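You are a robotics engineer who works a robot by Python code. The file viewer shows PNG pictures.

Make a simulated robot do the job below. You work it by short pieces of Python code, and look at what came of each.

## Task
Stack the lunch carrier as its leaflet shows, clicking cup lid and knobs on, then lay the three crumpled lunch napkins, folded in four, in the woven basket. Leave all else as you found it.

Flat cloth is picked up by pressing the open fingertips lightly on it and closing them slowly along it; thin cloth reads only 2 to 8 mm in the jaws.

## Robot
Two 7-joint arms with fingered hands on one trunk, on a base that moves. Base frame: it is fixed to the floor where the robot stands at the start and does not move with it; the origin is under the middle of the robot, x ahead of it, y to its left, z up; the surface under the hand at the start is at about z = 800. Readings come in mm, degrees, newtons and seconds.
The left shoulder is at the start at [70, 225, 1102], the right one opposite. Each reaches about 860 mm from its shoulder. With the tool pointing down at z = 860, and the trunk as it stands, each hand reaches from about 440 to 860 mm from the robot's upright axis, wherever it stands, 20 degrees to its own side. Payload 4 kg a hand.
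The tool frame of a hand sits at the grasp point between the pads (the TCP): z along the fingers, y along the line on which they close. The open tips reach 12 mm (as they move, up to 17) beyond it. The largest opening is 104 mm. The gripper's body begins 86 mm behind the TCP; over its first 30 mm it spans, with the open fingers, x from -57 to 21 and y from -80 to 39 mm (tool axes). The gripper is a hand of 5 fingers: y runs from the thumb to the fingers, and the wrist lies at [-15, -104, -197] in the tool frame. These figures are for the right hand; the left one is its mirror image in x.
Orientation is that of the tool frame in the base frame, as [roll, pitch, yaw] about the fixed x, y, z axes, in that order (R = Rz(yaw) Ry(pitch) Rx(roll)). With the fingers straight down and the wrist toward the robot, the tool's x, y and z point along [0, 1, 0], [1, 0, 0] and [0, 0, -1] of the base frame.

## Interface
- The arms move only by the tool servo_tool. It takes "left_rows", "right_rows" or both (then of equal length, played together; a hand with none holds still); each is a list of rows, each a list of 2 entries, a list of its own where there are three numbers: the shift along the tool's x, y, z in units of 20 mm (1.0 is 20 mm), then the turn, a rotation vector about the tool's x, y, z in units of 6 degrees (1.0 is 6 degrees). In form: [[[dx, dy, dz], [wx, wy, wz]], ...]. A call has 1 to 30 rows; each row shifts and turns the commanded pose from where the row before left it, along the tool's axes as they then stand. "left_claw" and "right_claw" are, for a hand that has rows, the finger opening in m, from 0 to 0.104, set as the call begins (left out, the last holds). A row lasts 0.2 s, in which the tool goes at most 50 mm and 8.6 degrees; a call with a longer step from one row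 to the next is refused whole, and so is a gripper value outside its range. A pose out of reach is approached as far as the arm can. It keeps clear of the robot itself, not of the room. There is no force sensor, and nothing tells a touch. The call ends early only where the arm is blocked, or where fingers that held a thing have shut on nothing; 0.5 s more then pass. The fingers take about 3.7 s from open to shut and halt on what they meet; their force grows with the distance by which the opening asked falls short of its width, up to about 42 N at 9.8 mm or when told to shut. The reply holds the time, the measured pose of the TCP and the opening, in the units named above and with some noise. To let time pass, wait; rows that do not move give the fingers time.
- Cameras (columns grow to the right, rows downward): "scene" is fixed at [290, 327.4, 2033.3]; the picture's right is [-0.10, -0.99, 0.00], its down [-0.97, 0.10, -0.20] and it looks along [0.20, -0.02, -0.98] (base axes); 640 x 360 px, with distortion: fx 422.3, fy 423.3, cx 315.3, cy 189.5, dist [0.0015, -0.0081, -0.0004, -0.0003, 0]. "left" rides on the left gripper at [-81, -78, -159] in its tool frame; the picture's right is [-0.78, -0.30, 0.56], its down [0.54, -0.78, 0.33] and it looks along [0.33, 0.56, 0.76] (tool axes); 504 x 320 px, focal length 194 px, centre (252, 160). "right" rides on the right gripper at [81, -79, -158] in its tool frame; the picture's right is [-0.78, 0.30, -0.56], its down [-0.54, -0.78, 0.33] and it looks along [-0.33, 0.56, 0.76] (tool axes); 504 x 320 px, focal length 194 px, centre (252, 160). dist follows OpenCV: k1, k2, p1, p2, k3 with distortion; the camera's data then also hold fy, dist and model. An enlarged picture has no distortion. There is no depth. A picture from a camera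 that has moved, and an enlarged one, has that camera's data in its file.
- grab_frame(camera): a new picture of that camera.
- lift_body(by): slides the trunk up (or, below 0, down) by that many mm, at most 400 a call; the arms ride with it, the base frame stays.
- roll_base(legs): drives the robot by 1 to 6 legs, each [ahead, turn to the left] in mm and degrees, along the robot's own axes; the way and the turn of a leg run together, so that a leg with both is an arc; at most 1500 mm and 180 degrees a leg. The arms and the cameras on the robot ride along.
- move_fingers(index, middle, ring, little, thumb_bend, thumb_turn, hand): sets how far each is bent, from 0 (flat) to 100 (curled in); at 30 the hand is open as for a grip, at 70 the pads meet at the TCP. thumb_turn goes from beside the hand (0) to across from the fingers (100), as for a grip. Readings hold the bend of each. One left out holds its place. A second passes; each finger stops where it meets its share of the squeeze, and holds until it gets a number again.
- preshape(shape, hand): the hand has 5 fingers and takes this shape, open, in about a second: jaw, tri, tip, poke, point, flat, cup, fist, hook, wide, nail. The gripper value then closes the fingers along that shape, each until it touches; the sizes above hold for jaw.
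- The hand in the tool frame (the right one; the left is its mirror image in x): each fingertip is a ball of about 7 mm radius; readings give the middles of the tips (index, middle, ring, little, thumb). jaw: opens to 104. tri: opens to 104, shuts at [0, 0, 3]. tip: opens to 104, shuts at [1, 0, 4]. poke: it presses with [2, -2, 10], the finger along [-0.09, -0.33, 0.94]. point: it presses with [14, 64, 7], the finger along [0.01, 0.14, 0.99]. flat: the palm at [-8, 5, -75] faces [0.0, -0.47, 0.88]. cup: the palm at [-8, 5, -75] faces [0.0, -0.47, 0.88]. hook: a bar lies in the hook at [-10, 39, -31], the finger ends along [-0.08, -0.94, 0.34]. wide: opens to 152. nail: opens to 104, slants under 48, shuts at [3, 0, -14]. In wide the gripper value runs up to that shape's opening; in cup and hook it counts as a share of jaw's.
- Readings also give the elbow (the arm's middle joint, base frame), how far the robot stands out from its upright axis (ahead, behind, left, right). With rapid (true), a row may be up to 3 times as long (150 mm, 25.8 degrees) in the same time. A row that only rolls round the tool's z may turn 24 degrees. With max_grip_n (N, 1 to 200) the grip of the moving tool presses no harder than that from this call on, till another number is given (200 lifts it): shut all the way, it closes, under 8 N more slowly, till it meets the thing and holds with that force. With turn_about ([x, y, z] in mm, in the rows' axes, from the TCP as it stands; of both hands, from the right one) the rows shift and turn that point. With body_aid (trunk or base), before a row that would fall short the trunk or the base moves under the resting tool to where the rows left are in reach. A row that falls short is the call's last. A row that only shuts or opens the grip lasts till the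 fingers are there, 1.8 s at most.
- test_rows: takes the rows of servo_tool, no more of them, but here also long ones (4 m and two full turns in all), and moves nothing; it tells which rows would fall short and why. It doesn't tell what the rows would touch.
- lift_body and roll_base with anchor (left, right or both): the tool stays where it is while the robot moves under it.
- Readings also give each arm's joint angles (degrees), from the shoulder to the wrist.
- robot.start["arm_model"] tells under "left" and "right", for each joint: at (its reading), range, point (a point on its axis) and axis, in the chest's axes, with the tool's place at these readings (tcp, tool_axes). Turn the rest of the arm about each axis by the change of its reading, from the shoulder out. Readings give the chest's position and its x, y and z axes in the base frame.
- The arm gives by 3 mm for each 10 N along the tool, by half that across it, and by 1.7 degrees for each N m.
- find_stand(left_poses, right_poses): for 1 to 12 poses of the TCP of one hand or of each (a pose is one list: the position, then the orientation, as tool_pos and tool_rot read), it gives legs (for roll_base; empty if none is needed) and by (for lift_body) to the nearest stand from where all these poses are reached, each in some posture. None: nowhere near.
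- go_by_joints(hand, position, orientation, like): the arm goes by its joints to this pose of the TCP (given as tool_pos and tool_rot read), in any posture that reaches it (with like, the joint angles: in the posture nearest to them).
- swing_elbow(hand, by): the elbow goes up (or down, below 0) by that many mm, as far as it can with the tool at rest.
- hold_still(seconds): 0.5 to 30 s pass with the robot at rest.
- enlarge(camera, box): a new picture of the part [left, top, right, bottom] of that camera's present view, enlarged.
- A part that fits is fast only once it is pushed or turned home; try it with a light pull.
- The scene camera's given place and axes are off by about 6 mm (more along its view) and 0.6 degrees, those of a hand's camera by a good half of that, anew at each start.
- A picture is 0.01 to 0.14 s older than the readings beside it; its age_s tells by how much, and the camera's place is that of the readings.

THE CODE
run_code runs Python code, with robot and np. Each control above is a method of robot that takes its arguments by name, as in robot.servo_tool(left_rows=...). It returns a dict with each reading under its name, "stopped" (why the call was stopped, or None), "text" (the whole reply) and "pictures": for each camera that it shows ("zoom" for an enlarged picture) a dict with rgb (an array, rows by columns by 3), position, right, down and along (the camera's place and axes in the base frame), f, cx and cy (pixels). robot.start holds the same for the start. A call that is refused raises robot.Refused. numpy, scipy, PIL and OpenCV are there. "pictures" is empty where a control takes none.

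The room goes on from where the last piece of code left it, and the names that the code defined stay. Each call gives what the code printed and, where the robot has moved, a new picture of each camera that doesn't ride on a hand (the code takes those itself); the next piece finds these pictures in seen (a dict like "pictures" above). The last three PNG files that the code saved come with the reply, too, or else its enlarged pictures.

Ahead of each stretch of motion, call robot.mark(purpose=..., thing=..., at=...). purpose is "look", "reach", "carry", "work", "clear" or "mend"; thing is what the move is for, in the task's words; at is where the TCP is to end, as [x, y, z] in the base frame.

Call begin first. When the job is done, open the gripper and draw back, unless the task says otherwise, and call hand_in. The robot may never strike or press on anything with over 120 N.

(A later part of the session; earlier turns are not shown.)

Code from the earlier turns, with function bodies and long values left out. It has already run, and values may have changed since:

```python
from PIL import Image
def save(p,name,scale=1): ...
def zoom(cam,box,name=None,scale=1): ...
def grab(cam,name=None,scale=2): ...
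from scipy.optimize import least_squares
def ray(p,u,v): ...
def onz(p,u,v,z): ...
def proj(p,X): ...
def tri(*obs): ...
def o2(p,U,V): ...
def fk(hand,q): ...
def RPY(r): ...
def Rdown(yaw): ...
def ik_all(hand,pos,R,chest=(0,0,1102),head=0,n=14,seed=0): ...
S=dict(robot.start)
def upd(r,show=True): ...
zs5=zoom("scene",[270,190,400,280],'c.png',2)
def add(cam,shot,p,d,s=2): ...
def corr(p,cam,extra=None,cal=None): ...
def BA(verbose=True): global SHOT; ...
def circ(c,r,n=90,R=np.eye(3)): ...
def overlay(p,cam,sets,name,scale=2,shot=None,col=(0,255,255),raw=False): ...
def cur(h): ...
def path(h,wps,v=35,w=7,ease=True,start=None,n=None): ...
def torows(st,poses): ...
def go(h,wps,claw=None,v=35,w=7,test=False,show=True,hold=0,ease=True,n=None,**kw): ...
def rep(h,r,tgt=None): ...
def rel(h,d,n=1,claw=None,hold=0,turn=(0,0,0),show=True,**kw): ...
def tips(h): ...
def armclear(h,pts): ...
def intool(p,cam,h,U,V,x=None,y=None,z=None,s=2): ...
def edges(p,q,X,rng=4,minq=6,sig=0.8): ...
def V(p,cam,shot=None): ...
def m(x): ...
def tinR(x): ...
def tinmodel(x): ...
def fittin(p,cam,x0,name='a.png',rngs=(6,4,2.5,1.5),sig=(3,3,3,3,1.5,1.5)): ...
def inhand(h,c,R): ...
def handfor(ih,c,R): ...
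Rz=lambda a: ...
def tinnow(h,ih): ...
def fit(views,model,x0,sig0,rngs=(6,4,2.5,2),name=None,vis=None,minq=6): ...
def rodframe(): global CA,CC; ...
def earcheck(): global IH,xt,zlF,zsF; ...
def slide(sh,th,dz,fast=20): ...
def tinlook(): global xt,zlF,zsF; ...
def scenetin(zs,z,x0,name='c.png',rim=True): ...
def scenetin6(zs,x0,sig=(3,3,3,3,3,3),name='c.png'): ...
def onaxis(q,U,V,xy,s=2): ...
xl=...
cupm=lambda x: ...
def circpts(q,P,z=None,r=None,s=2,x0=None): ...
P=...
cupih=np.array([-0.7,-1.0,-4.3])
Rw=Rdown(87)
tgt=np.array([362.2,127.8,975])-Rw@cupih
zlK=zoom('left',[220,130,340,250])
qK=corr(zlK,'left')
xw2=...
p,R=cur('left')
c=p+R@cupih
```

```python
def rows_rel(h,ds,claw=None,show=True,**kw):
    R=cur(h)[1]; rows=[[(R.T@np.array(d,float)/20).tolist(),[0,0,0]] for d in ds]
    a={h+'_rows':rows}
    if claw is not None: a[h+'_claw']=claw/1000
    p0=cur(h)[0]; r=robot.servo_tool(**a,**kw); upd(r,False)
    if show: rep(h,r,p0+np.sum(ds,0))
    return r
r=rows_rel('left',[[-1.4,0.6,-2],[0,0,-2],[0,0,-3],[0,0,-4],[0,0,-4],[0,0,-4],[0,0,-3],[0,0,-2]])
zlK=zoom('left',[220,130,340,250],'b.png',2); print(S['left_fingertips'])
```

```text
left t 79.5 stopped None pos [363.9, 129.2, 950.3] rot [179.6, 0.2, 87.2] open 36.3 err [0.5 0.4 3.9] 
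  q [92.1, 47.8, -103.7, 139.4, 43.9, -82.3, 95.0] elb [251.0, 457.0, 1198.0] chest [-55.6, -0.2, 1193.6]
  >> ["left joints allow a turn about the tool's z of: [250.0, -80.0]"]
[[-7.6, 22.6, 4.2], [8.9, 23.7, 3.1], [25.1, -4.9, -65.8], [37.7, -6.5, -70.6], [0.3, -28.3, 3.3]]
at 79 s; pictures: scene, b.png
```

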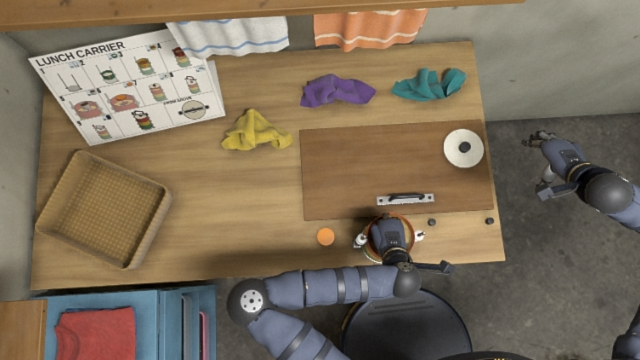

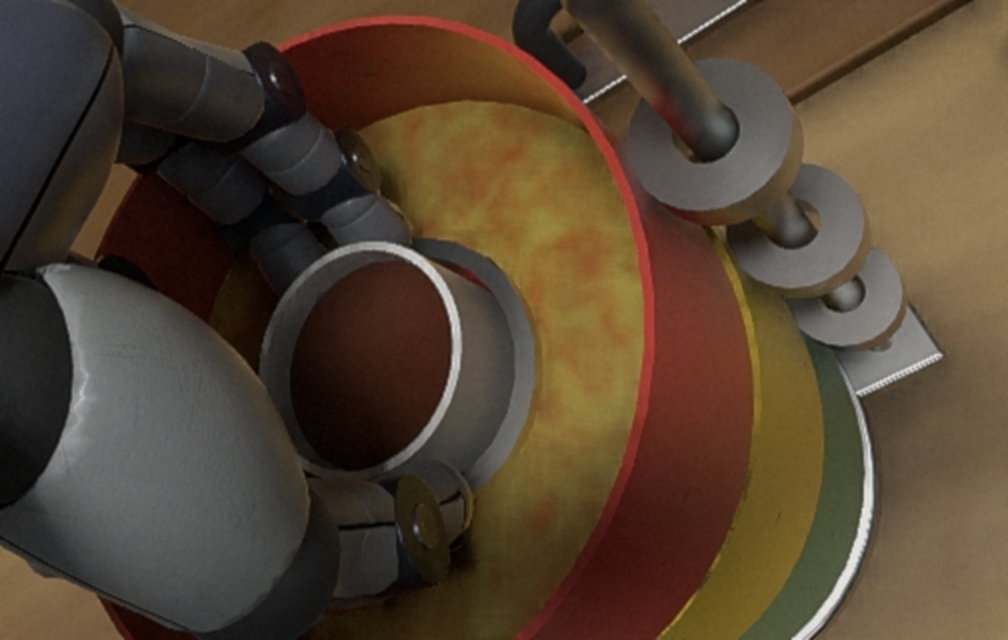

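```python
robot.mark(purpose="clear",thing="sauce cup",at=[364,129,1000])
r=rel('left',[0,0,4.5],n=1,claw=54,hold=2,show=False)
zlK=zoom('left',[220,130,340,250],'b.png',2); pK=cur('left')
p,R=cur('left')
robot.mark(purpose="reach",thing="cup lid",at=[395,286,810])
r=go('left',[(p+[0,0,35],R),(p+[3,10,82],R),([385,215,1040],87),([395,288,985],87),([395,287,860],87)],v=32,claw=68)
zlI=zoom('left',[220,130,340,250],'a.png',2)
zsG=zoom('scene',[345,205,435,270],'c.png',2)
```

```text
left t 83.8 stopped None pos [395.7, 287.0, 859.8] rot [-179.9, -0.3, 87.1] open 69.8 err [ 0.7  0.  -0.2] 
  q [80.6, 74.6, -108.6, 127.5, 32.7, -53.1, 72.6] elb [118.0, 538.0, 1169.0] chest [-54.9, 0.0, 1192.8]
  >> ["left joints allow a turn about the tool's z of: [30.0, -110.0]"]
at 84 s; pictures: scene, b.png, a.png, c.png
```

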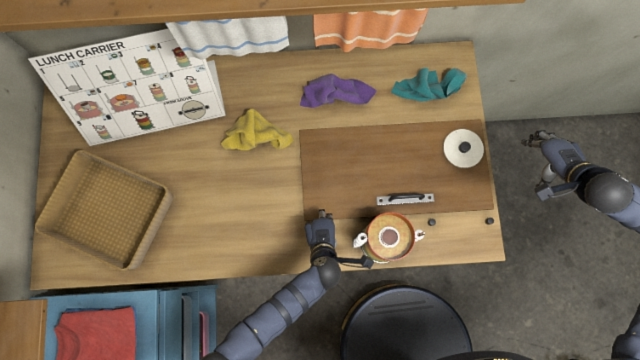

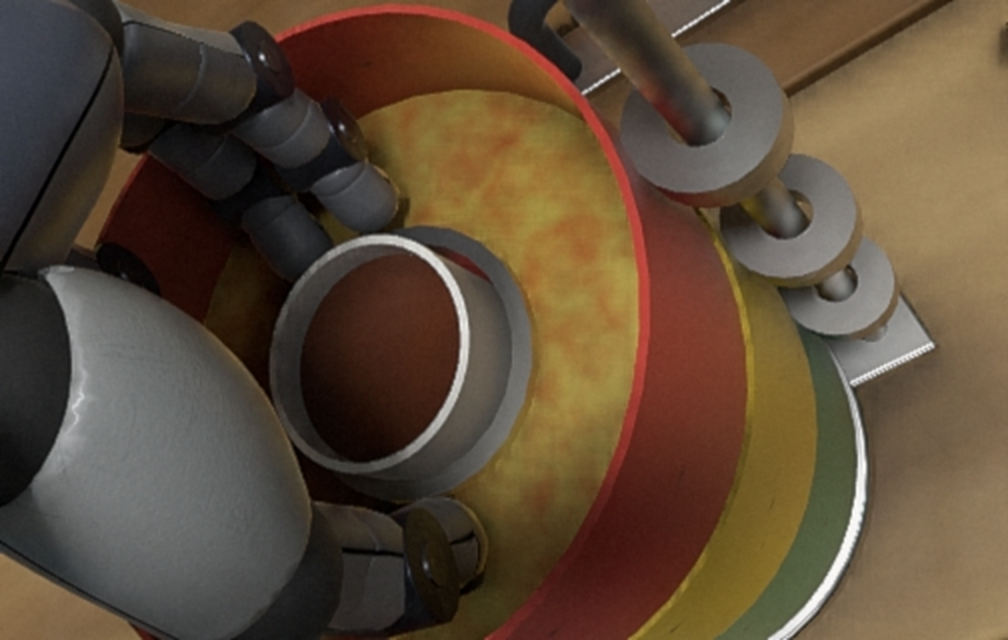

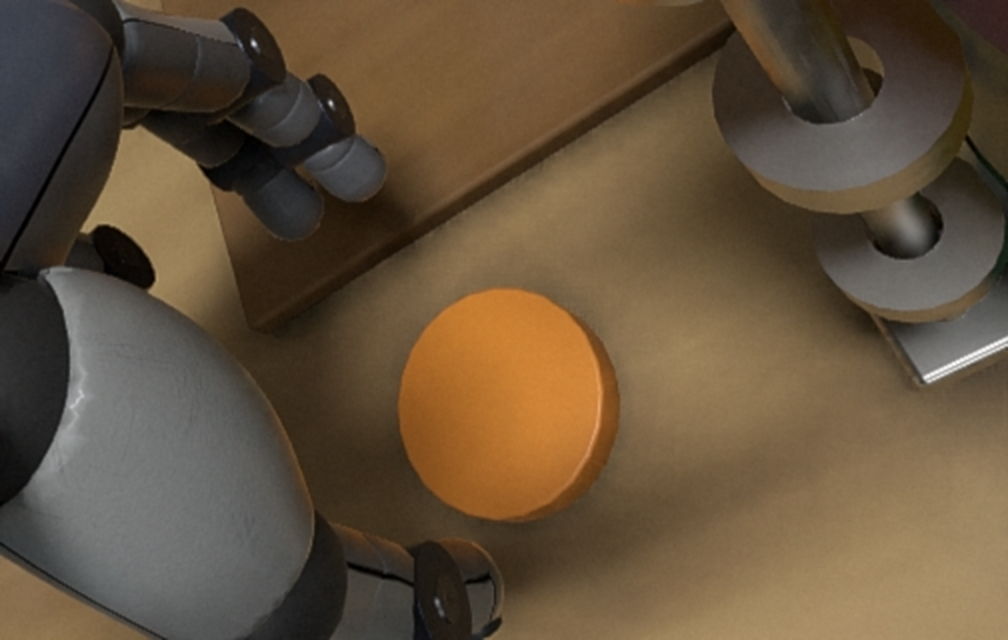

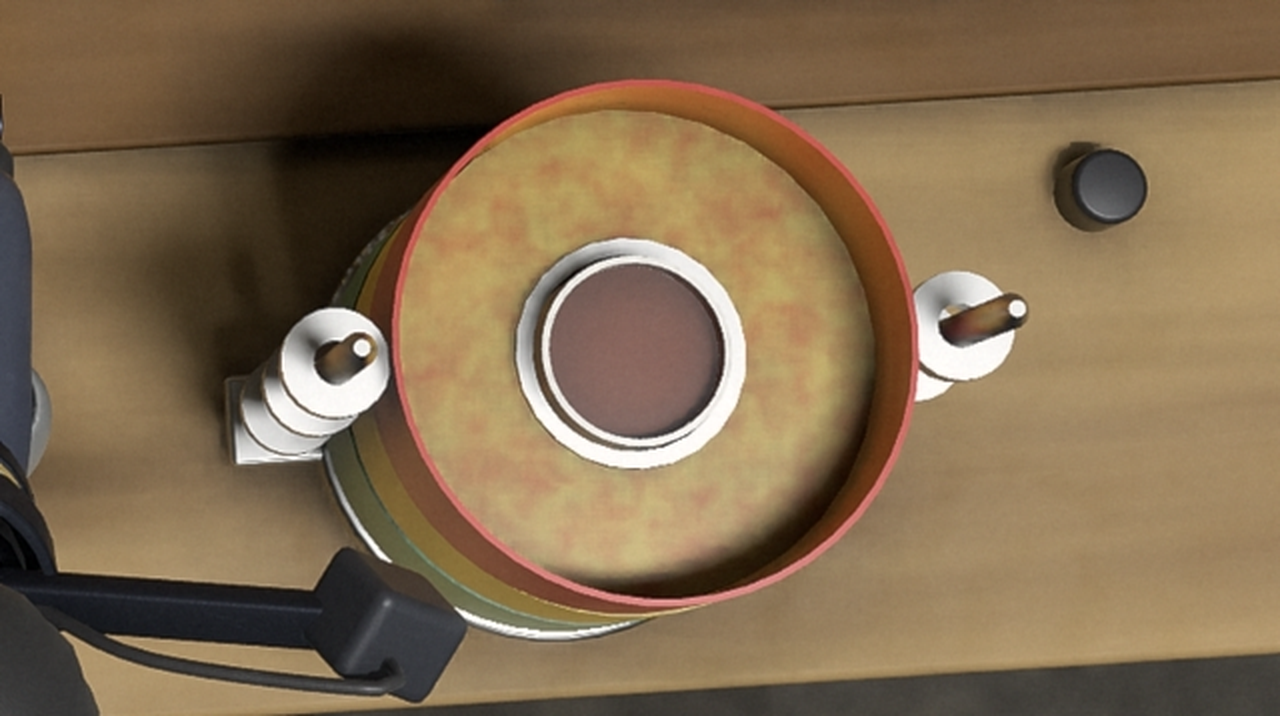

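```python
qK=corr(zlK,'left'); qs=corr(zsG,'scene')
P=[(270,365),(285,305),(330,253),(383,234),(432,250),(462,292),(470,340),(457,395),(425,443),(385,469),(350,474),(310,461)]
xk,res=circpts(qK,P,r=21.85,x0=952); print(xk,res)
xcs=fit([(zsG,qs)],cupm,[363.7,128,952,22,20],np.array([3,3,.1,1,1]),rngs=(3,2,1.5,1.2),name='c.png')
print(tri((qs,637/2,351/2),(qK,370/2,354/2)))
vI=V(zlI,'left')
xl2=fit([vI],lambda x:[circ(x[:3],25.17,72)],xl[:3],np.array([3,3,2]),rngs=(4,3,2,1.5),name='a.png',vis=lambda vi,ci,i,p:p[0]<283 or True)
xlb=fit([vI],lambda x:[circ([xl2[0],xl2[1],x[0]],25.17,72)],[799],np.array([5.]),rngs=(3,2,1.5),vis=lambda vi,ci,i,p:p[0]>290,minq=3)
```

```text
[361.6 127.9 953.6] [-0.1 -0.2 -0.3  0.2  0.3  0.1 -0.  -0.4 -0.3 -0.   0.1  0.5]
fit [363.26 128.74 952.    21.96  20.26] sd [0.03 0.03 0.1  0.03 0.03] n 130 inl 129
(array([362.8, 128.7, 949.6]), [0.65, 0.65])
fit [394.9  286.7  808.47] sd [0.09 0.09 0.24] n 72 inl 72
fit [798.53] sd [0.16] n 20 inl 20
at 84 s; pictures: c.png, a.png
```

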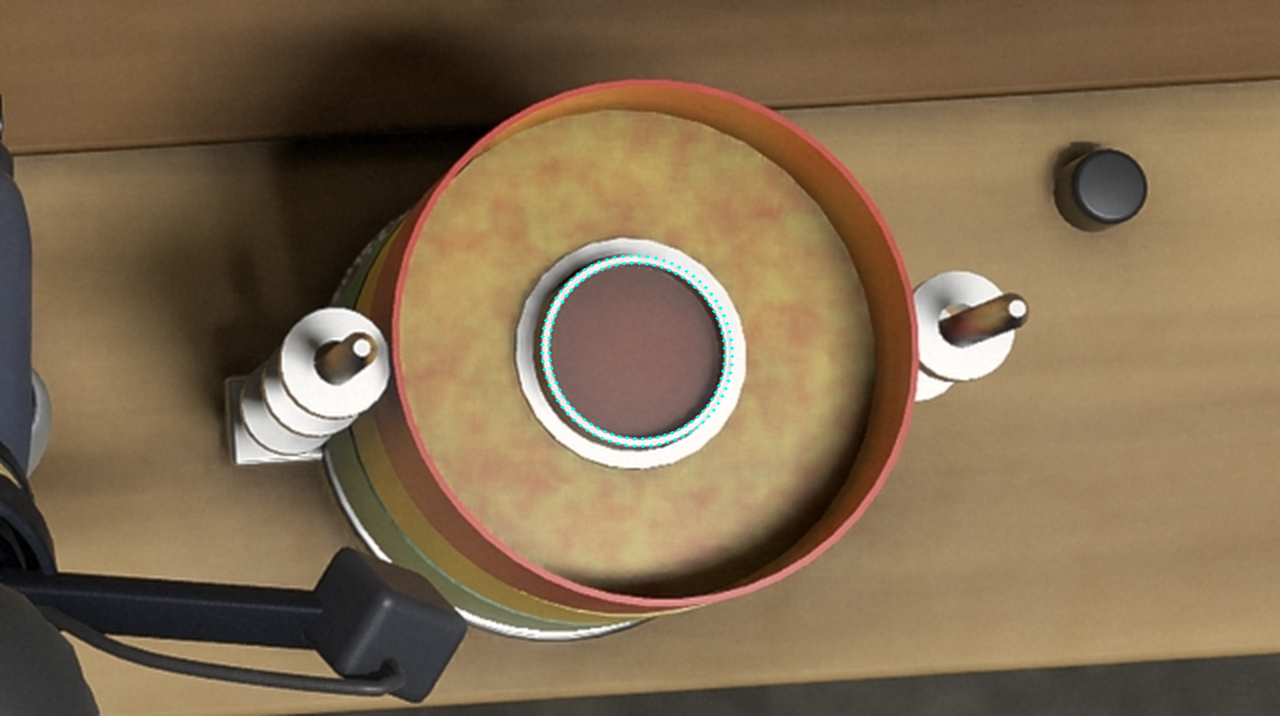

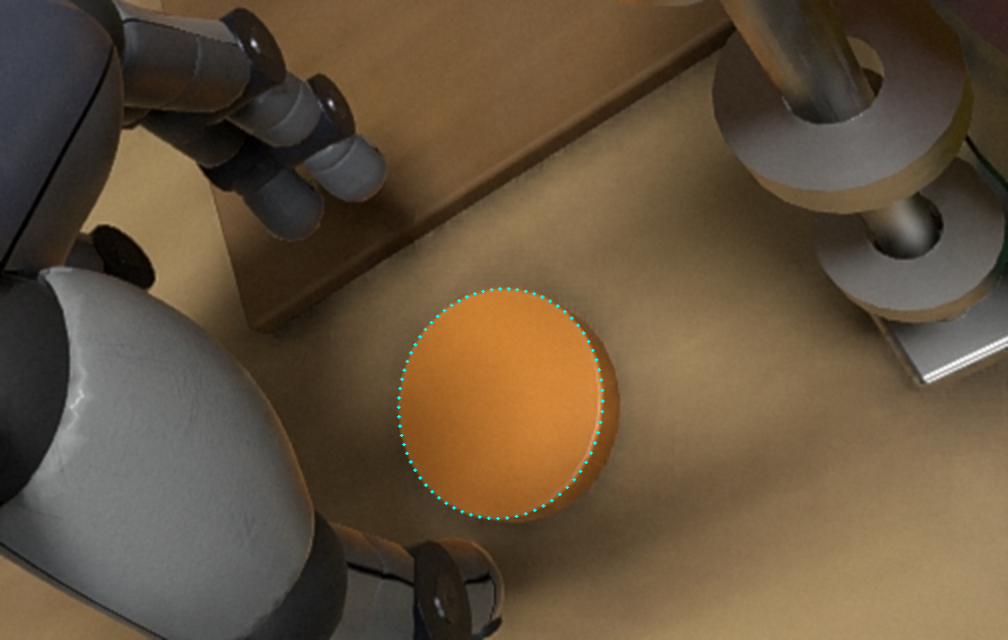

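```python
Rl=Rdown(78); tgt=np.array([394.9,286.7,810.3])-Rl@[-0.5,-0.6,0]
r=go('left',[(tgt+[0,0,18],78),(tgt,78)],v=15,claw=63)
print(S['left_fingertips'])
r=rel('left',[0,0,0],claw=36,hold=6,max_grip_n=14)
print(S['left_fingertips'])
zlJ=zoom('left',[220,130,340,250],'a.png',2); pJ=cur('left')
robot.mark(purpose="carry",thing="cup lid",at=[363,128,957])
p,R=cur('left')
r=go('left',[(p+[0,0,50],R)],v=16)
print(S['left_fingertips'])
zlK=zoom('left',[220,130,340,250],'b.png',2)
```

```text
left t 85.2 stopped None pos [396.1, 287.1, 812.1] rot [179.9, 0.0, 78.0] open 62.4 err [0.5 0.  1.8] 
  q [74.8, 73.0, -110.5, 120.8, 27.7, -40.7, 67.3] elb [123.0, 535.0, 1156.0] chest [-55.8, -0.2, 1192.9]
  >> ["left joints allow a turn about the tool's z of: [20.0, -120.0]"]
[[-9.1, 38.9, 3.8], [9.0, 38.4, 3.8], [25.4, -7.7, -55.0], [36.6, -8.3, -62.1], [0.1, -39.1, 2.7]]
left t 87.2 stopped None pos [396.2, 286.6, 812.1] rot [180.0, 0.2, 78.1] open 44.5 err None 
  q [74.9, 73.0, -110.5, 120.8, 28.0, -40.7, 67.1] elb [124.0, 535.0, 1156.0] chest [-55.3, -0.1, 1192.8]
  >> ["left joints allow a turn about the tool's z of: [20.0, -120.0]"]
[[-9.0, 27.9, 3.4], [8.1, 27.9, 3.0], [25.1, -6.1, -63.6], [36.9, -6.5, -70.3], [0.0, -30.7, 2.9]]
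left t 89.0 stopped None pos [395.9, 287.2, 861.0] rot [180.0, 0.1, 78.0] open 43.7 err [-0.3  0.6 -1.1] 
  q [84.8, 76.4, -112.4, 125.9, 37.9, -44.6, 60.7] elb [109.0, 541.0, 1176.0] chest [-55.1, -0.0, 1191.9]
  >> ["left joints allow a turn about the tool's z of: [20.0, -120.0]"]
[[-9.0, 27.9, 3.4], [8.1, 27.9, 3.0], [25.7, -3.7, -65.9], [37.3, -5.7, -71.2], [0.9, -29.4, 2.7]]
at 89 s; pictures: scene, a.png, b.png
```

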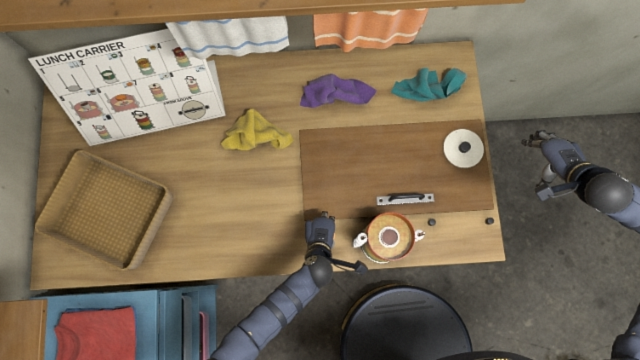

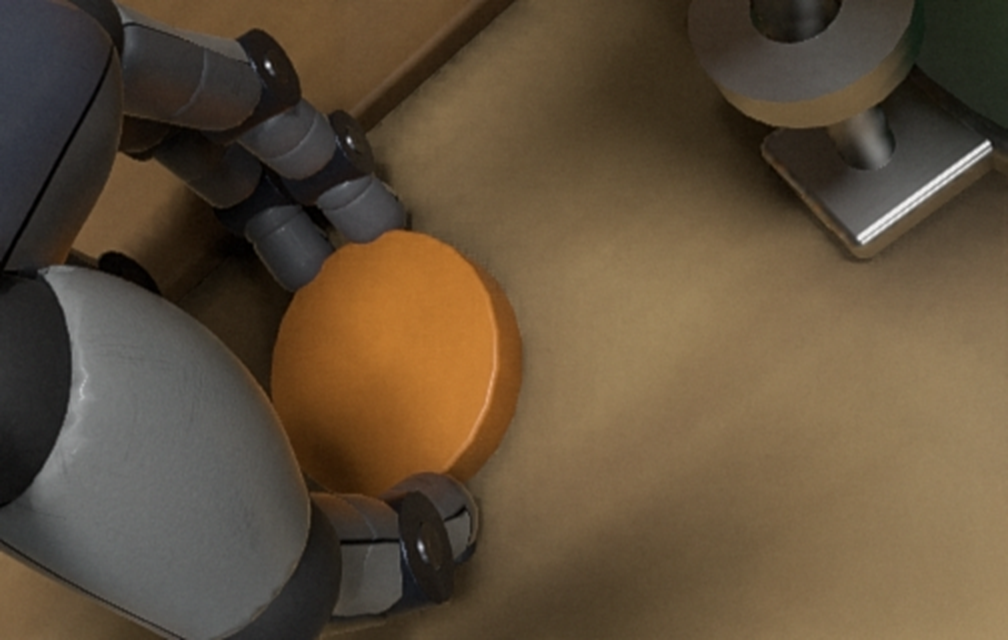

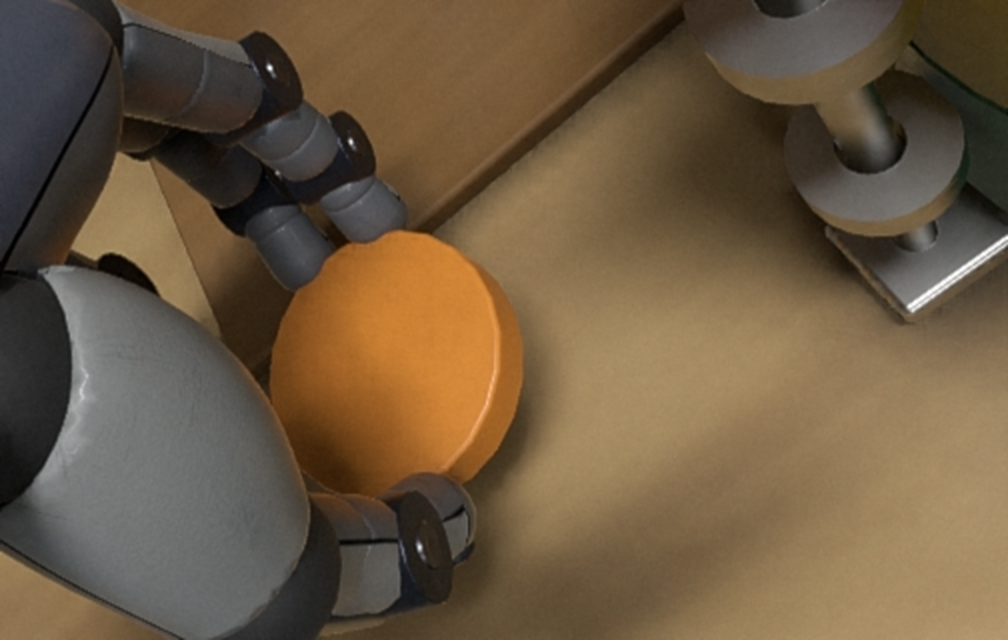

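```python
p,R=cur('left'); vK=V(zlK,'left')
xl3=fit([vK],lambda x:[circ(x[:3],25.17,72)],p+R@[0,-1,3.5],np.array([3,3,1.5]),rngs=(5,3,2,1.5),name='b.png')
lidih=R.T@(xl3-p); print(lidih)
Rw=Rdown(82); tgt=np.array([362.5,128.4,969])-Rw@lidih
r=go('left',[(p+[0,0,110],78),([385,250,1042],80),([tgt[0],tgt[1]+25,1042],82),([tgt[0],tgt[1],1008],82),(tgt,82)],v=28)
zlK=zoom('left',[220,130,340,250]); vK=V(zlK,'left'); p,R=cur('left')
xl3=fit([vK],lambda x:[circ(x[:3],25.17,72)],p+R@lidih,np.array([3,3,1.0]),rngs=(3,2,1.5))
xw2=fit([vK],lambda x:[circ(x[:3],26.86,72),circ(x[:3],22.89,72)],[362.8,128.4,937.9],np.array([3,3,.3]),rngs=(4,3,2,1.5),vis=lambda vi,ci,i,p:p[0]>265)
overlay(zlK,'left',[circ(xw2,26.86,60),circ(xw2,22.89,60),circ(xl3,25.17,40),circ([362.5,128.4,952],21.9,40)],'a.png')
```

```text
fit [395.55 287.01 857.2 ] sd [0.12 0.09 0.23] n 55 inl 49
[-0.3 -0.3  3.8]
left t 92.6 stopped None pos [362.9, 128.4, 972.4] rot [-179.9, 0.0, 81.7] open 42.5 err [ 0.1 -0.2 -0.4] 
  q [96.8, 49.9, -102.9, 140.0, 49.5, -78.3, 88.3] elb [241.0, 465.0, 1216.0] chest [-55.1, 0.1, 1193.4]
  >> ["left joints allow a turn about the tool's z of: [250.0, -80.0]"]
fit [361.86 128.09 969.35] sd [0.12 0.09 0.22] n 54 inl 48
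fit [363.5  127.66 937.95] sd [0.13 0.1  0.3 ] n 35 inl 33
at 93 s; pictures: scene, b.png, a.png
```

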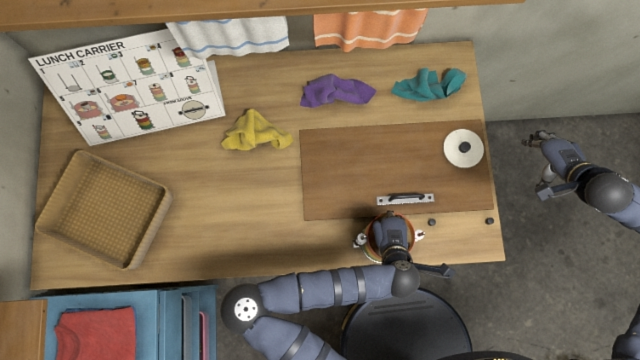

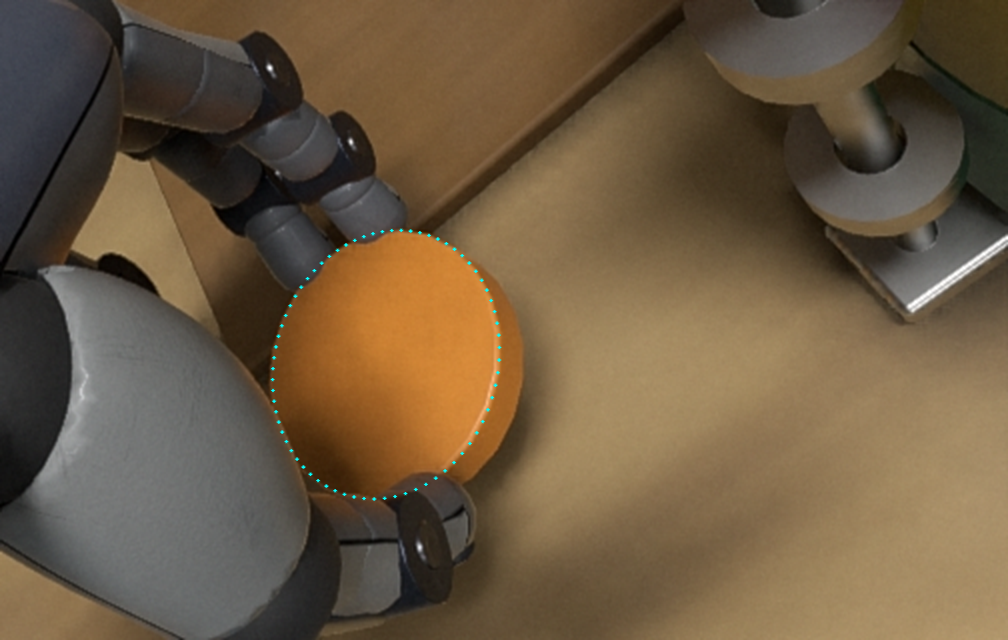

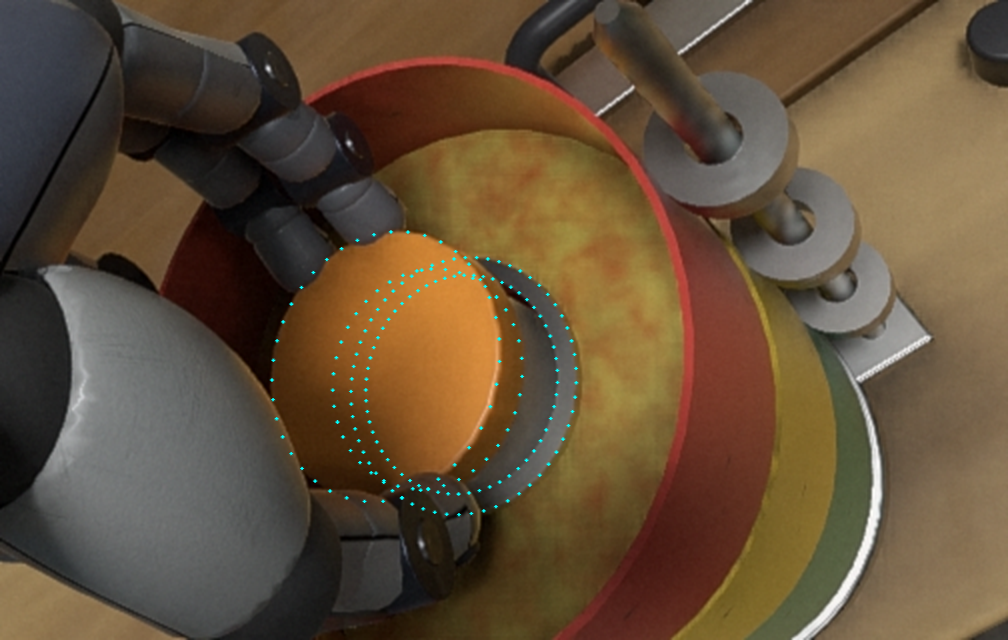

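```python
r=rows_rel('left',[[0.8,0.3,-2],[0,0,-3],[0,0,-3],[0,0,-2.5],[0,0,-2],[0,0,-1.5]])
def lidlook(name='a.png'):
    global zlK,xl3
    zlK=zoom('left',[220,130,340,250]); vK=V(zlK,'left'); p,R=cur('left')
    xl3=fit([vK],lambda x:[circ(x[:3],25.17,72)],p+R@lidih,np.array([1,1,2.0]),rngs=(5,3,2,1.5),name=name)
    print('in hand',R.T@(xl3-p),S['left_fingertips'])
lidlook()
```

```text
left t 94.1 stopped None pos [364.1, 128.5, 959.0] rot [-179.9, 0.0, 81.8] open 42.5 err [ 0.4 -0.2  0.6] 
  q [94.7, 49.6, -104.0, 139.5, 46.5, -77.8, 88.9] elb [243.0, 464.0, 1207.0] chest [-55.1, -0.0, 1193.4]
  >> ["left joints allow a turn about the tool's z of: [250.0, -80.0]"]
fit [363.55 128.68 955.49] sd [0.12 0.09 0.21] n 56 inl 54
in hand [ 0.1 -0.6  3.5] [[-8.9, 28.3, 3.7], [8.1, 27.9, 3.0], [25.7, -3.7, -65.9], [37.3, -5.7, -71.2], [1.2, -31.8, 2.2]]
at 94 s; pictures: scene, a.png
```

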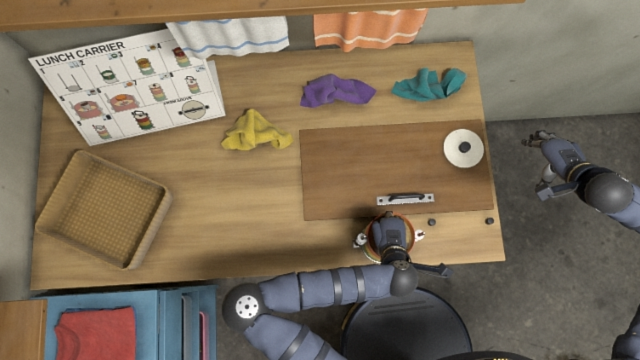

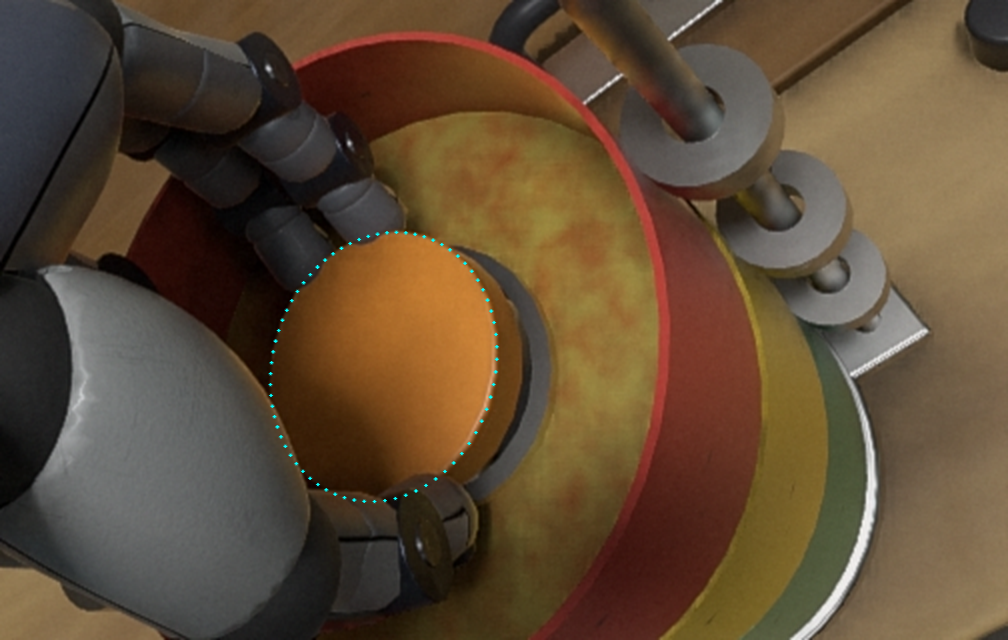

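```python
robot.mark(purpose="work",thing="cup lid",at=[364,128,955])
r=rows_rel('left',[[0,0,-2],[0,0,-2],[0,0,-1.5]])
lidlook()
```

```text
left t 95.0 stopped None pos [364.4, 128.5, 954.5] rot [179.9, 0.0, 81.8] open 42.1 err [0.3 0.  1. ] 
  q [94.0, 49.6, -104.4, 139.4, 45.4, -77.7, 89.1] elb [243.0, 464.0, 1204.0] chest [-55.1, -0.0, 1193.3]
  >> ["left joints allow a turn about the tool's z of: [250.0, -80.0]"]
fit [364.3  127.37 951.46] sd [0.21 0.18 0.36] n 19 inl 16
in hand [-1.1  0.1  3. ] [[-9.0, 26.9, 3.8], [8.4, 26.9, 3.3], [25.7, -3.7, -65.9], [37.3, -5.7, -71.2], [1.1, -29.6, 2.2]]
at 95 s; pictures: scene, a.png
```

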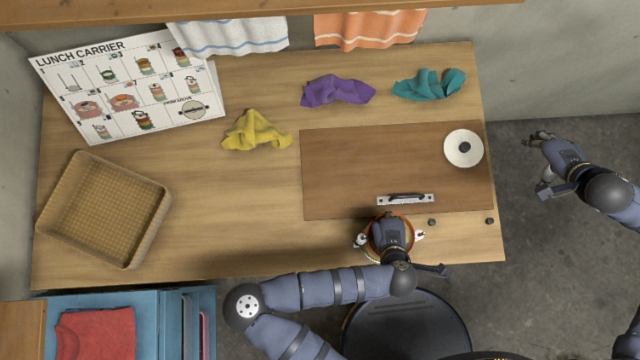

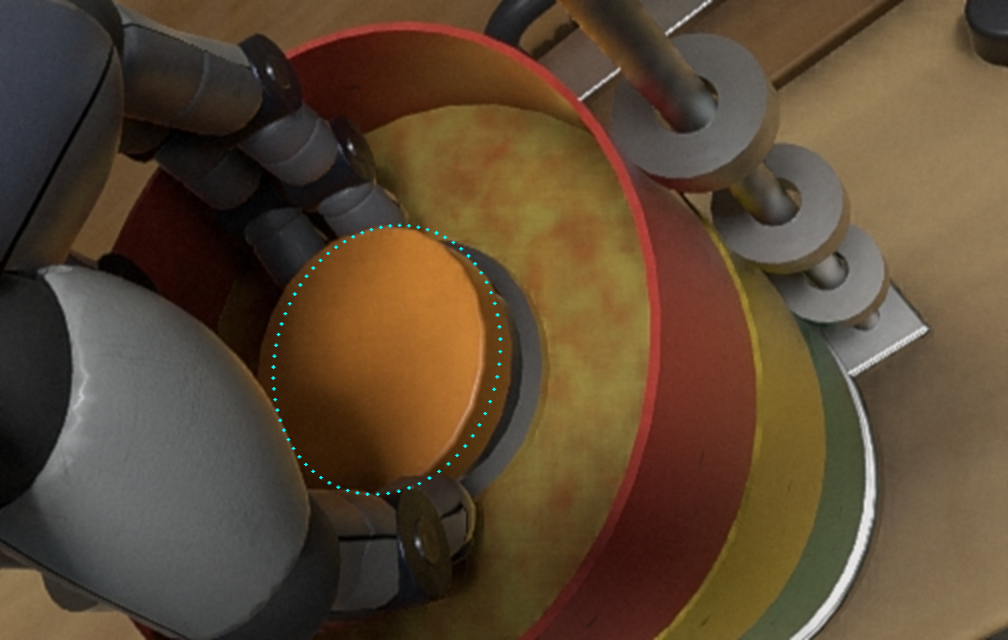

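```python
r=rel('left',[0,0,1],n=1,claw=56,hold=1,show=False)
r=rows_rel('left',[[0,0,6],[0,0,8],[-0.5,0,3]],show=False)
zlK=zoom('left',[220,130,340,250]); vK=V(zlK,'left')
xl4=fit([vK],lambda x:[circ(x[:3],25.17,72)],[363.3,128.5,955.5],np.array([1,1,2.0]),rngs=(5,3,2,1.5),name='a.png'); zl_before=zlK; p_before=cur('left')
r=rel('left',[0,0,0],claw=0,hold=4,max_grip_n=40)
print(S['left_fingertips']); print(tips('left'))
zlK=zoom('left',[220,130,340,250],'b.png',2)
```

```text
fit [363.29 128.45 955.85] sd [0.1  0.08 0.19] n 71 inl 69
left t 100.5 stopped None pos [363.3, 128.8, 970.8] rot [-179.9, 0.0, 81.8] open 0.0 err None 
  q [95.9, 50.0, -102.4, 139.9, 49.1, -78.6, 88.0] elb [241.0, 465.0, 1213.0] chest [-55.1, -0.0, 1193.4]
  >> ["left joints allow a turn about the tool's z of: [250.0, -80.0]"]
[[-10.0, 3.8, 4.5], [9.7, 1.7, 3.6], [25.0, -6.6, -61.4], [37.1, -7.3, -66.9], [0.2, -5.1, 2.0]]
[[ 365.6  118.4  966.3]
 [ 366.4  138.2  967.2]
 [ 360.4  154.5 1032.2]
 [ 361.5  166.5 1037.7]
 [ 358.3  129.7  968.8]]
at 100 s; pictures: scene, a.png, b.png
```

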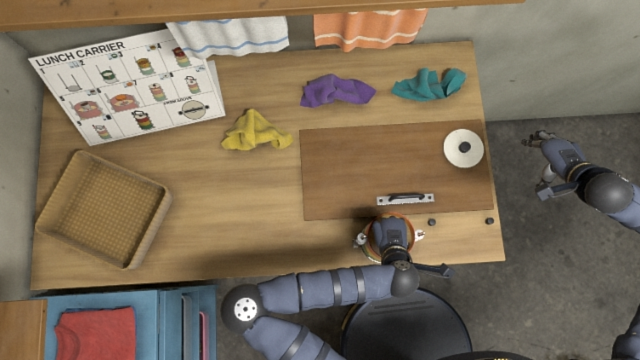

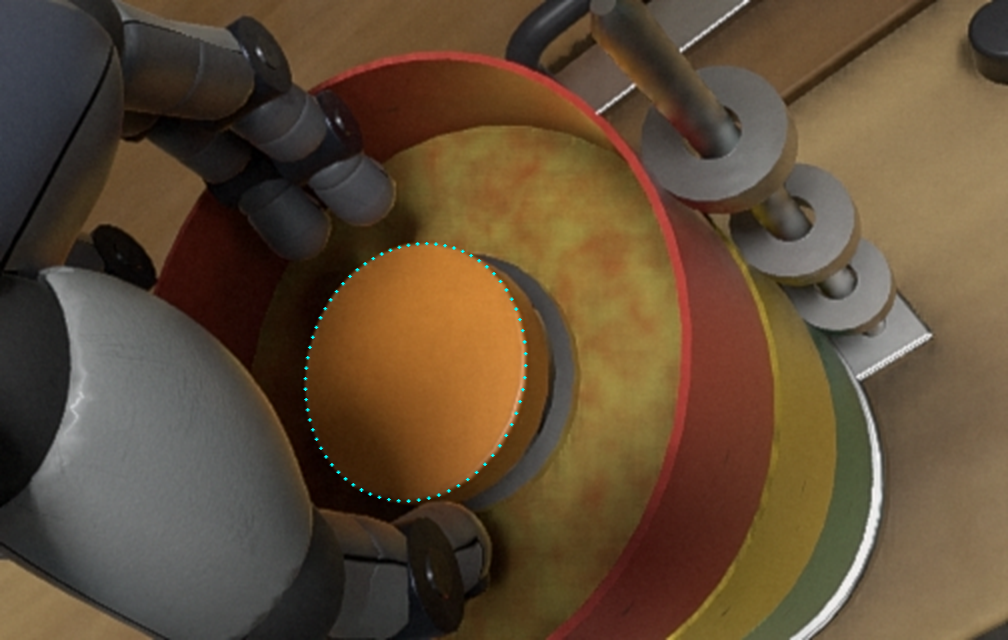

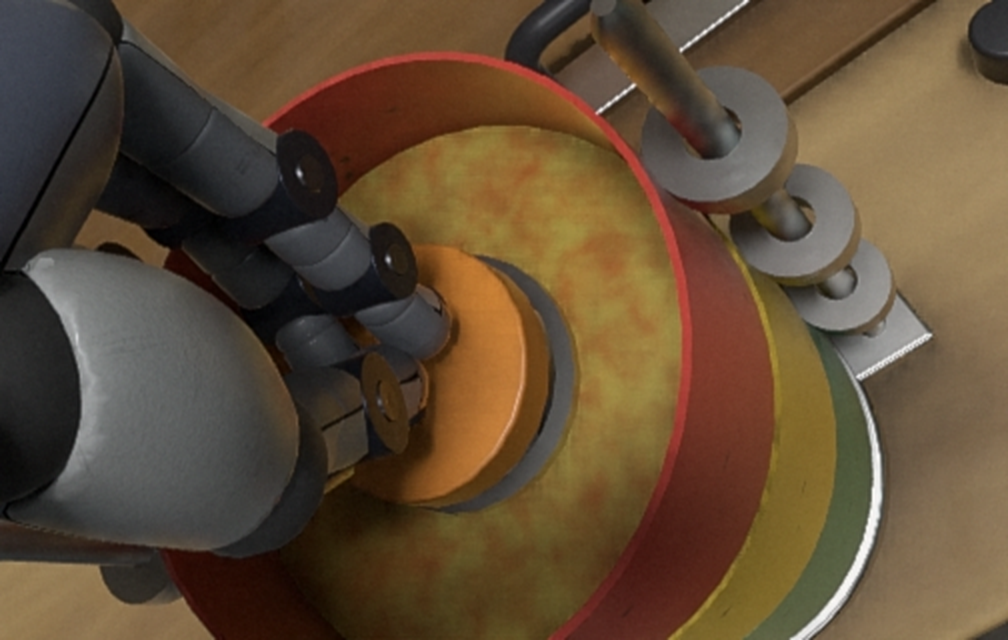

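```python
def lidz(name=None):
    zl=zoom('left',[220,130,340,250]); v=V(zl,'left')
    x=fit([v],lambda x:[circ([xl4[0],xl4[1],x[0]],25.17,120),circ([xl4[0],xl4[1],x[0]-10],25.17,120)],[954.5],np.array([3.]),rngs=(5,3,2,1.5),vis=lambda vi,ci,i,p:p[0]>238 and 150<p[1]<225,minq=3,name=name)
    return x[0]
cz=cur('left')[0][2]; print(lidz())
r=rows_rel('left',[[-.5,0,-3],[0,0,-3],[0,0,-2.5]]); cz-=8.5; print('cmd',cz,'over',cur('left')[0][2]-cz,S['left_fingertips'][:2]); lidz('a.png')
r=rows_rel('left',[[0,0,-2],[0,0,-2]]); cz-=4; print('cmd',cz,'over',cur('left')[0][2]-cz,S['left_fingertips'][:2]); lidz('b.png')
```

```text
fit [955.72] sd [0.07] n 44 inl 42
955.7212935810012
left t 101.6 stopped None pos [364.1, 128.2, 967.4] rot [179.5, 0.1, 81.9] open 0.0 err [ 1.3 -0.6  5.1] 
  q [95.1, 50.0, -102.7, 140.0, 47.5, -78.5, 88.5] elb [241.1, 465.0, 1209.0] chest [-55.6, -0.2, 1193.4]
  >> ["left joints allow a turn about the tool's z of: [250.0, -80.0]"]
cmd 962.3 over 5.100000000000023 [[-7.6, 1.2, 2.8], [9.1, 0.1, 1.2]]
fit [953.58] sd [0.08] n 44 inl 41
left t 103.0 stopped None pos [362.8, 126.7, 966.7] rot [179.4, 0.4, 81.6] open 0.0 err [-1.3 -1.5  3.3] 
  q [94.7, 50.1, -102.7, 140.0, 47.0, -78.1, 88.6] elb [241.0, 466.0, 1208.0] chest [-56.8, -0.7, 1193.4]
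  >> ["left joints allow a turn about the tool's z of: [250.0, -80.0]"]
cmd 958.3 over 8.400000000000091 [[-9.7, -0.2, 2.4], [11.2, -0.1, 2.2]]
fit [952.62] sd [0.11] n 26 inl 18
at 103 s; pictures: scene, a.png, b.png
```

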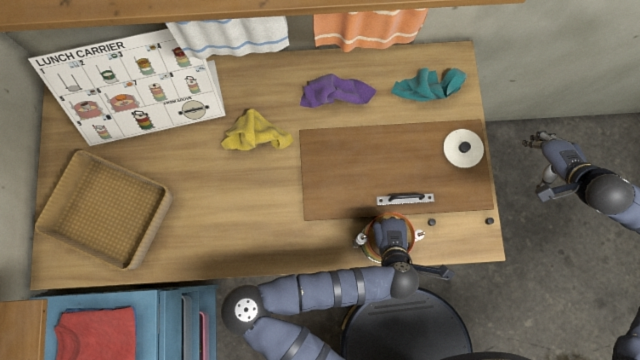

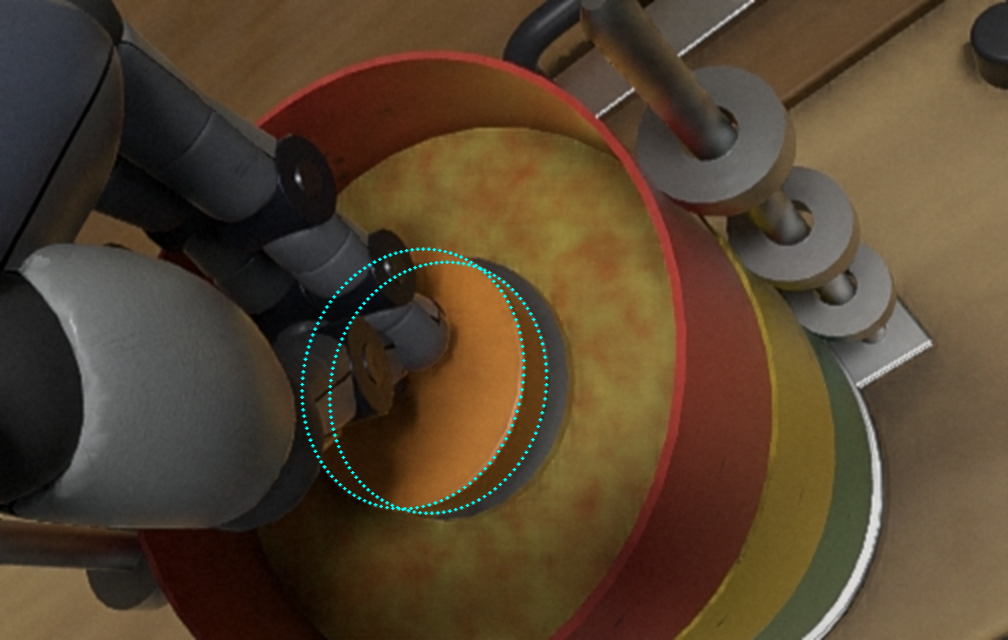

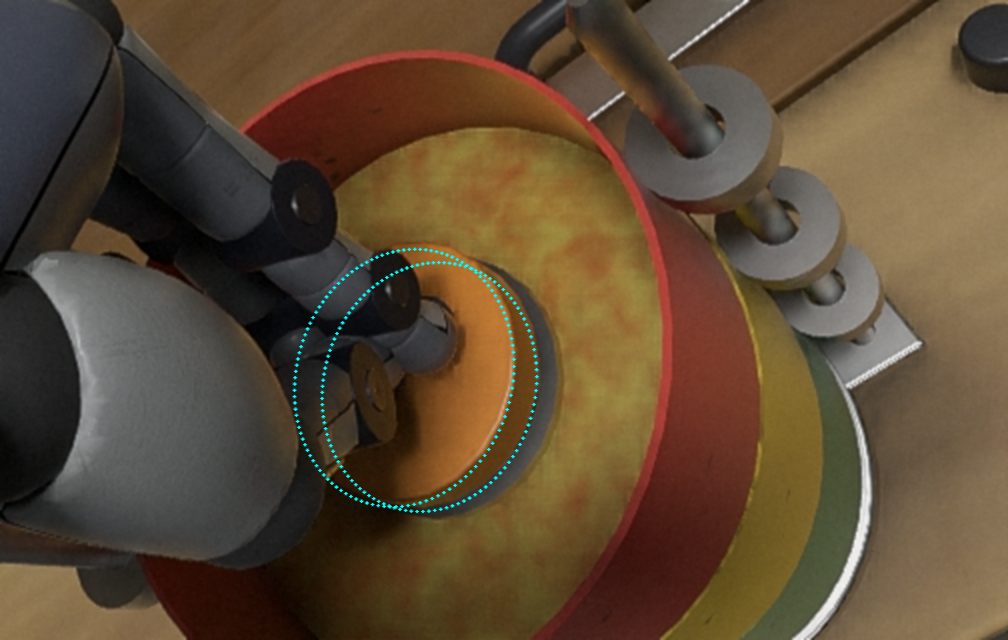

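```python
r=rows_rel('left',[[0.2,0,5],[0.3,0,7.5]],show=False); 
r=rel('left',[0,0,0],claw=58,hold=3)
zlK=zoom('left',[220,130,340,250]); vK=V(zlK,'left')
xl5=fit([vK],lambda x:[circ(x[:3],25.17,72)],[363.3,128.5,953.5],np.array([1,1,2.0]),rngs=(5,3,2,1.5),name='a.png')
xw3=fit([vK],lambda x:[circ(x[:3],26.86,72)],[363.5,127.7,937.9],np.array([3,3,.3]),rngs=(3,2,1.5),vis=lambda vi,ci,i,p:p[0]>255)
xw4=fit([V(zl_before,'left')],lambda x:[circ(x[:3],26.86,72)],[363.5,127.7,937.9],np.array([3,3,.3]),rngs=(3,2,1.5),vis=lambda vi,ci,i,p:p[0]>255)
Image.fromarray(np.hstack([zl_before['rgb'][100:280,130:320],zlK['rgb'][100:280,130:320]])).resize((1330,630),Image.LANCZOS).save('b.png')
```

```text
left t 105.6 stopped None pos [363.6, 128.3, 970.8] rot [-179.9, 0.0, 81.8] open 58.9 err None 
  q [96.9, 49.8, -103.3, 139.9, 49.3, -78.1, 88.5] elb [242.0, 464.0, 1216.0] chest [-55.1, -0.0, 1192.9]
  >> ["left joints allow a turn about the tool's z of: [250.0, -80.0]"]
fit [364.84 127.35 954.41] sd [0.1  0.08 0.19] n 72 inl 70
fit [363.64 127.57 937.92] sd [0.13 0.1  0.3 ] n 22 inl 21
fit [363.95 127.72 937.92] sd [0.13 0.09 0.3 ] n 22 inl 22
at 106 s; pictures: scene, a.png, b.png
```

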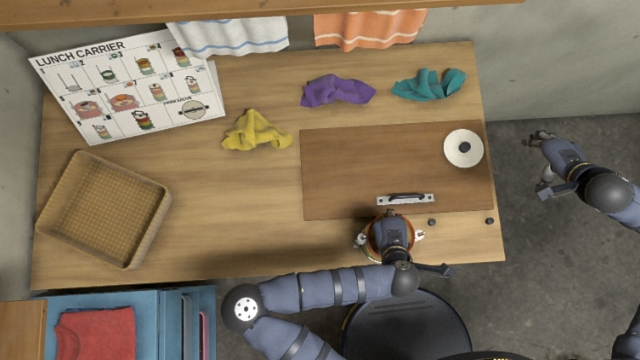

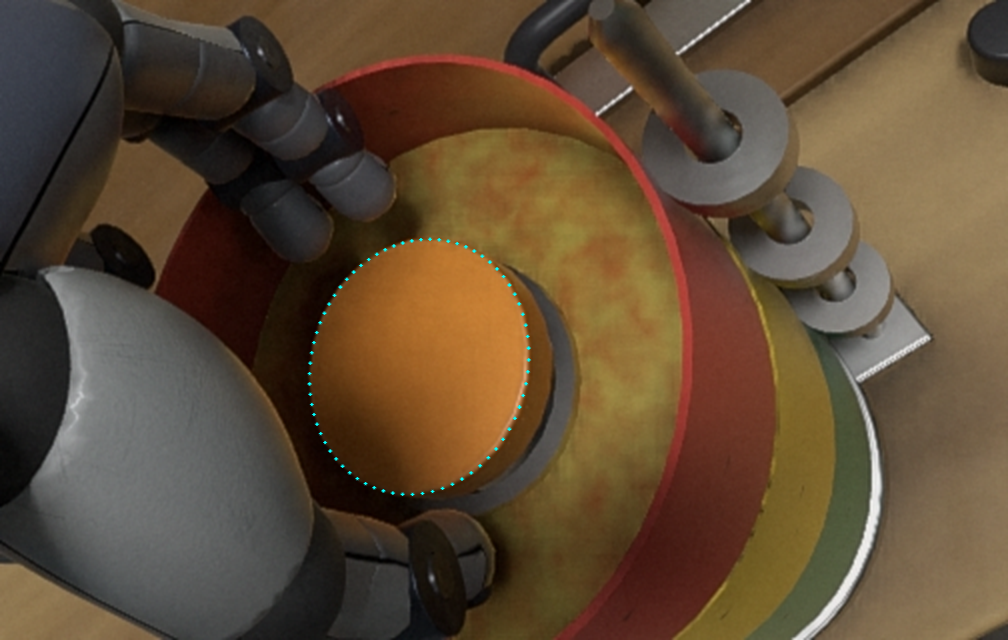

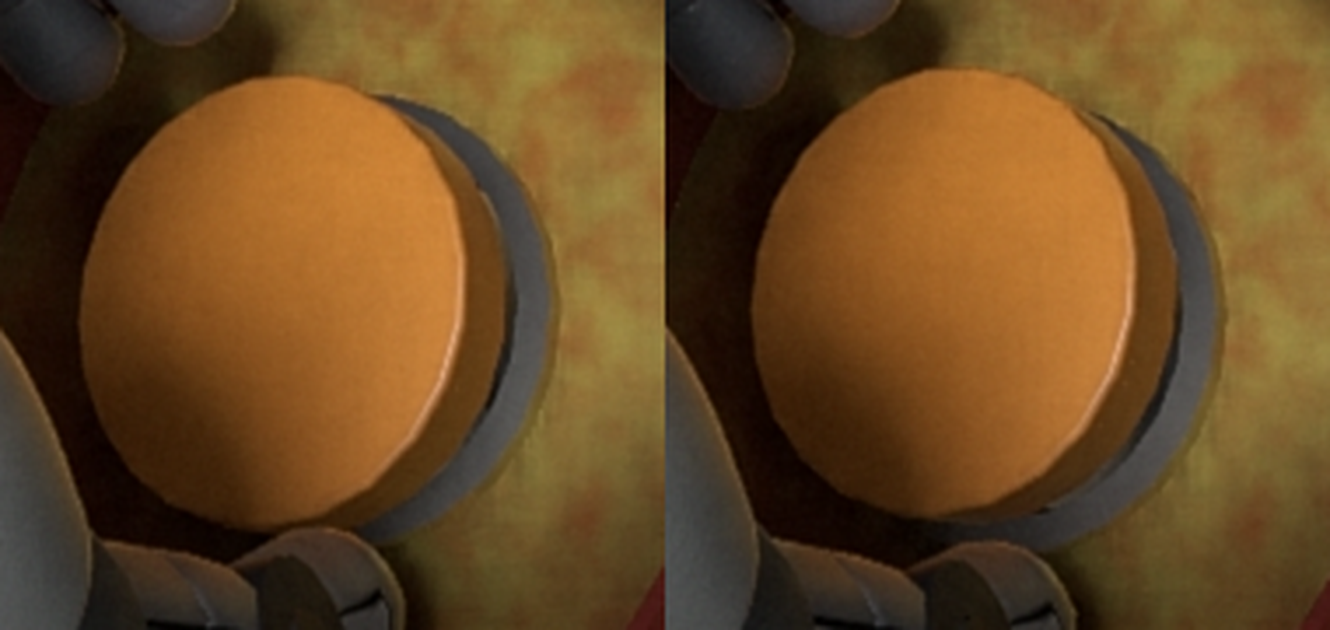

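```python
r=rows_rel('left',[[0.8,-0.7,-6],[0,0,-6],[0,0,-3.8]],show=False)
r=rel('left',[0,0,0],claw=36,hold=3,max_grip_n=14)
z0=zoom('left',[220,130,340,250])
r=rows_rel('left',[[0,0,3],[0,0,4],[0,0,4]])
z1=zoom('left',[220,130,340,250],'a.png',2)
Image.fromarray(np.hstack([z0['rgb'][100:280,130:320],z1['rgb'][100:280,130:320]])).resize((1330,630),Image.LANCZOS).save('b.png')
```

```text
left t 108.0 stopped None pos [364.2, 128.3, 955.0] rot [-179.9, 0.0, 81.8] open 41.7 err None 
  q [94.5, 49.5, -104.6, 139.4, 45.8, -77.6, 89.2] elb [243.0, 463.0, 1206.0] chest [-55.0, -0.0, 1192.9]
  >> ["left joints allow a turn about the tool's z of: [250.0, -80.0]"]
left t 108.9 stopped None pos [364.5, 128.1, 966.1] rot [-179.9, 0.0, 81.7] open 41.7 err [ 0.3 -0.2  0.1] 
  q [95.8, 49.7, -103.3, 139.6, 48.2, -78.1, 88.5] elb [242.0, 464.0, 1211.0] chest [-55.1, -0.0, 1192.9]
  >> ["left joints allow a turn about the tool's z of: [250.0, -80.0]"]
at 109 s; pictures: scene, a.png, b.png
```

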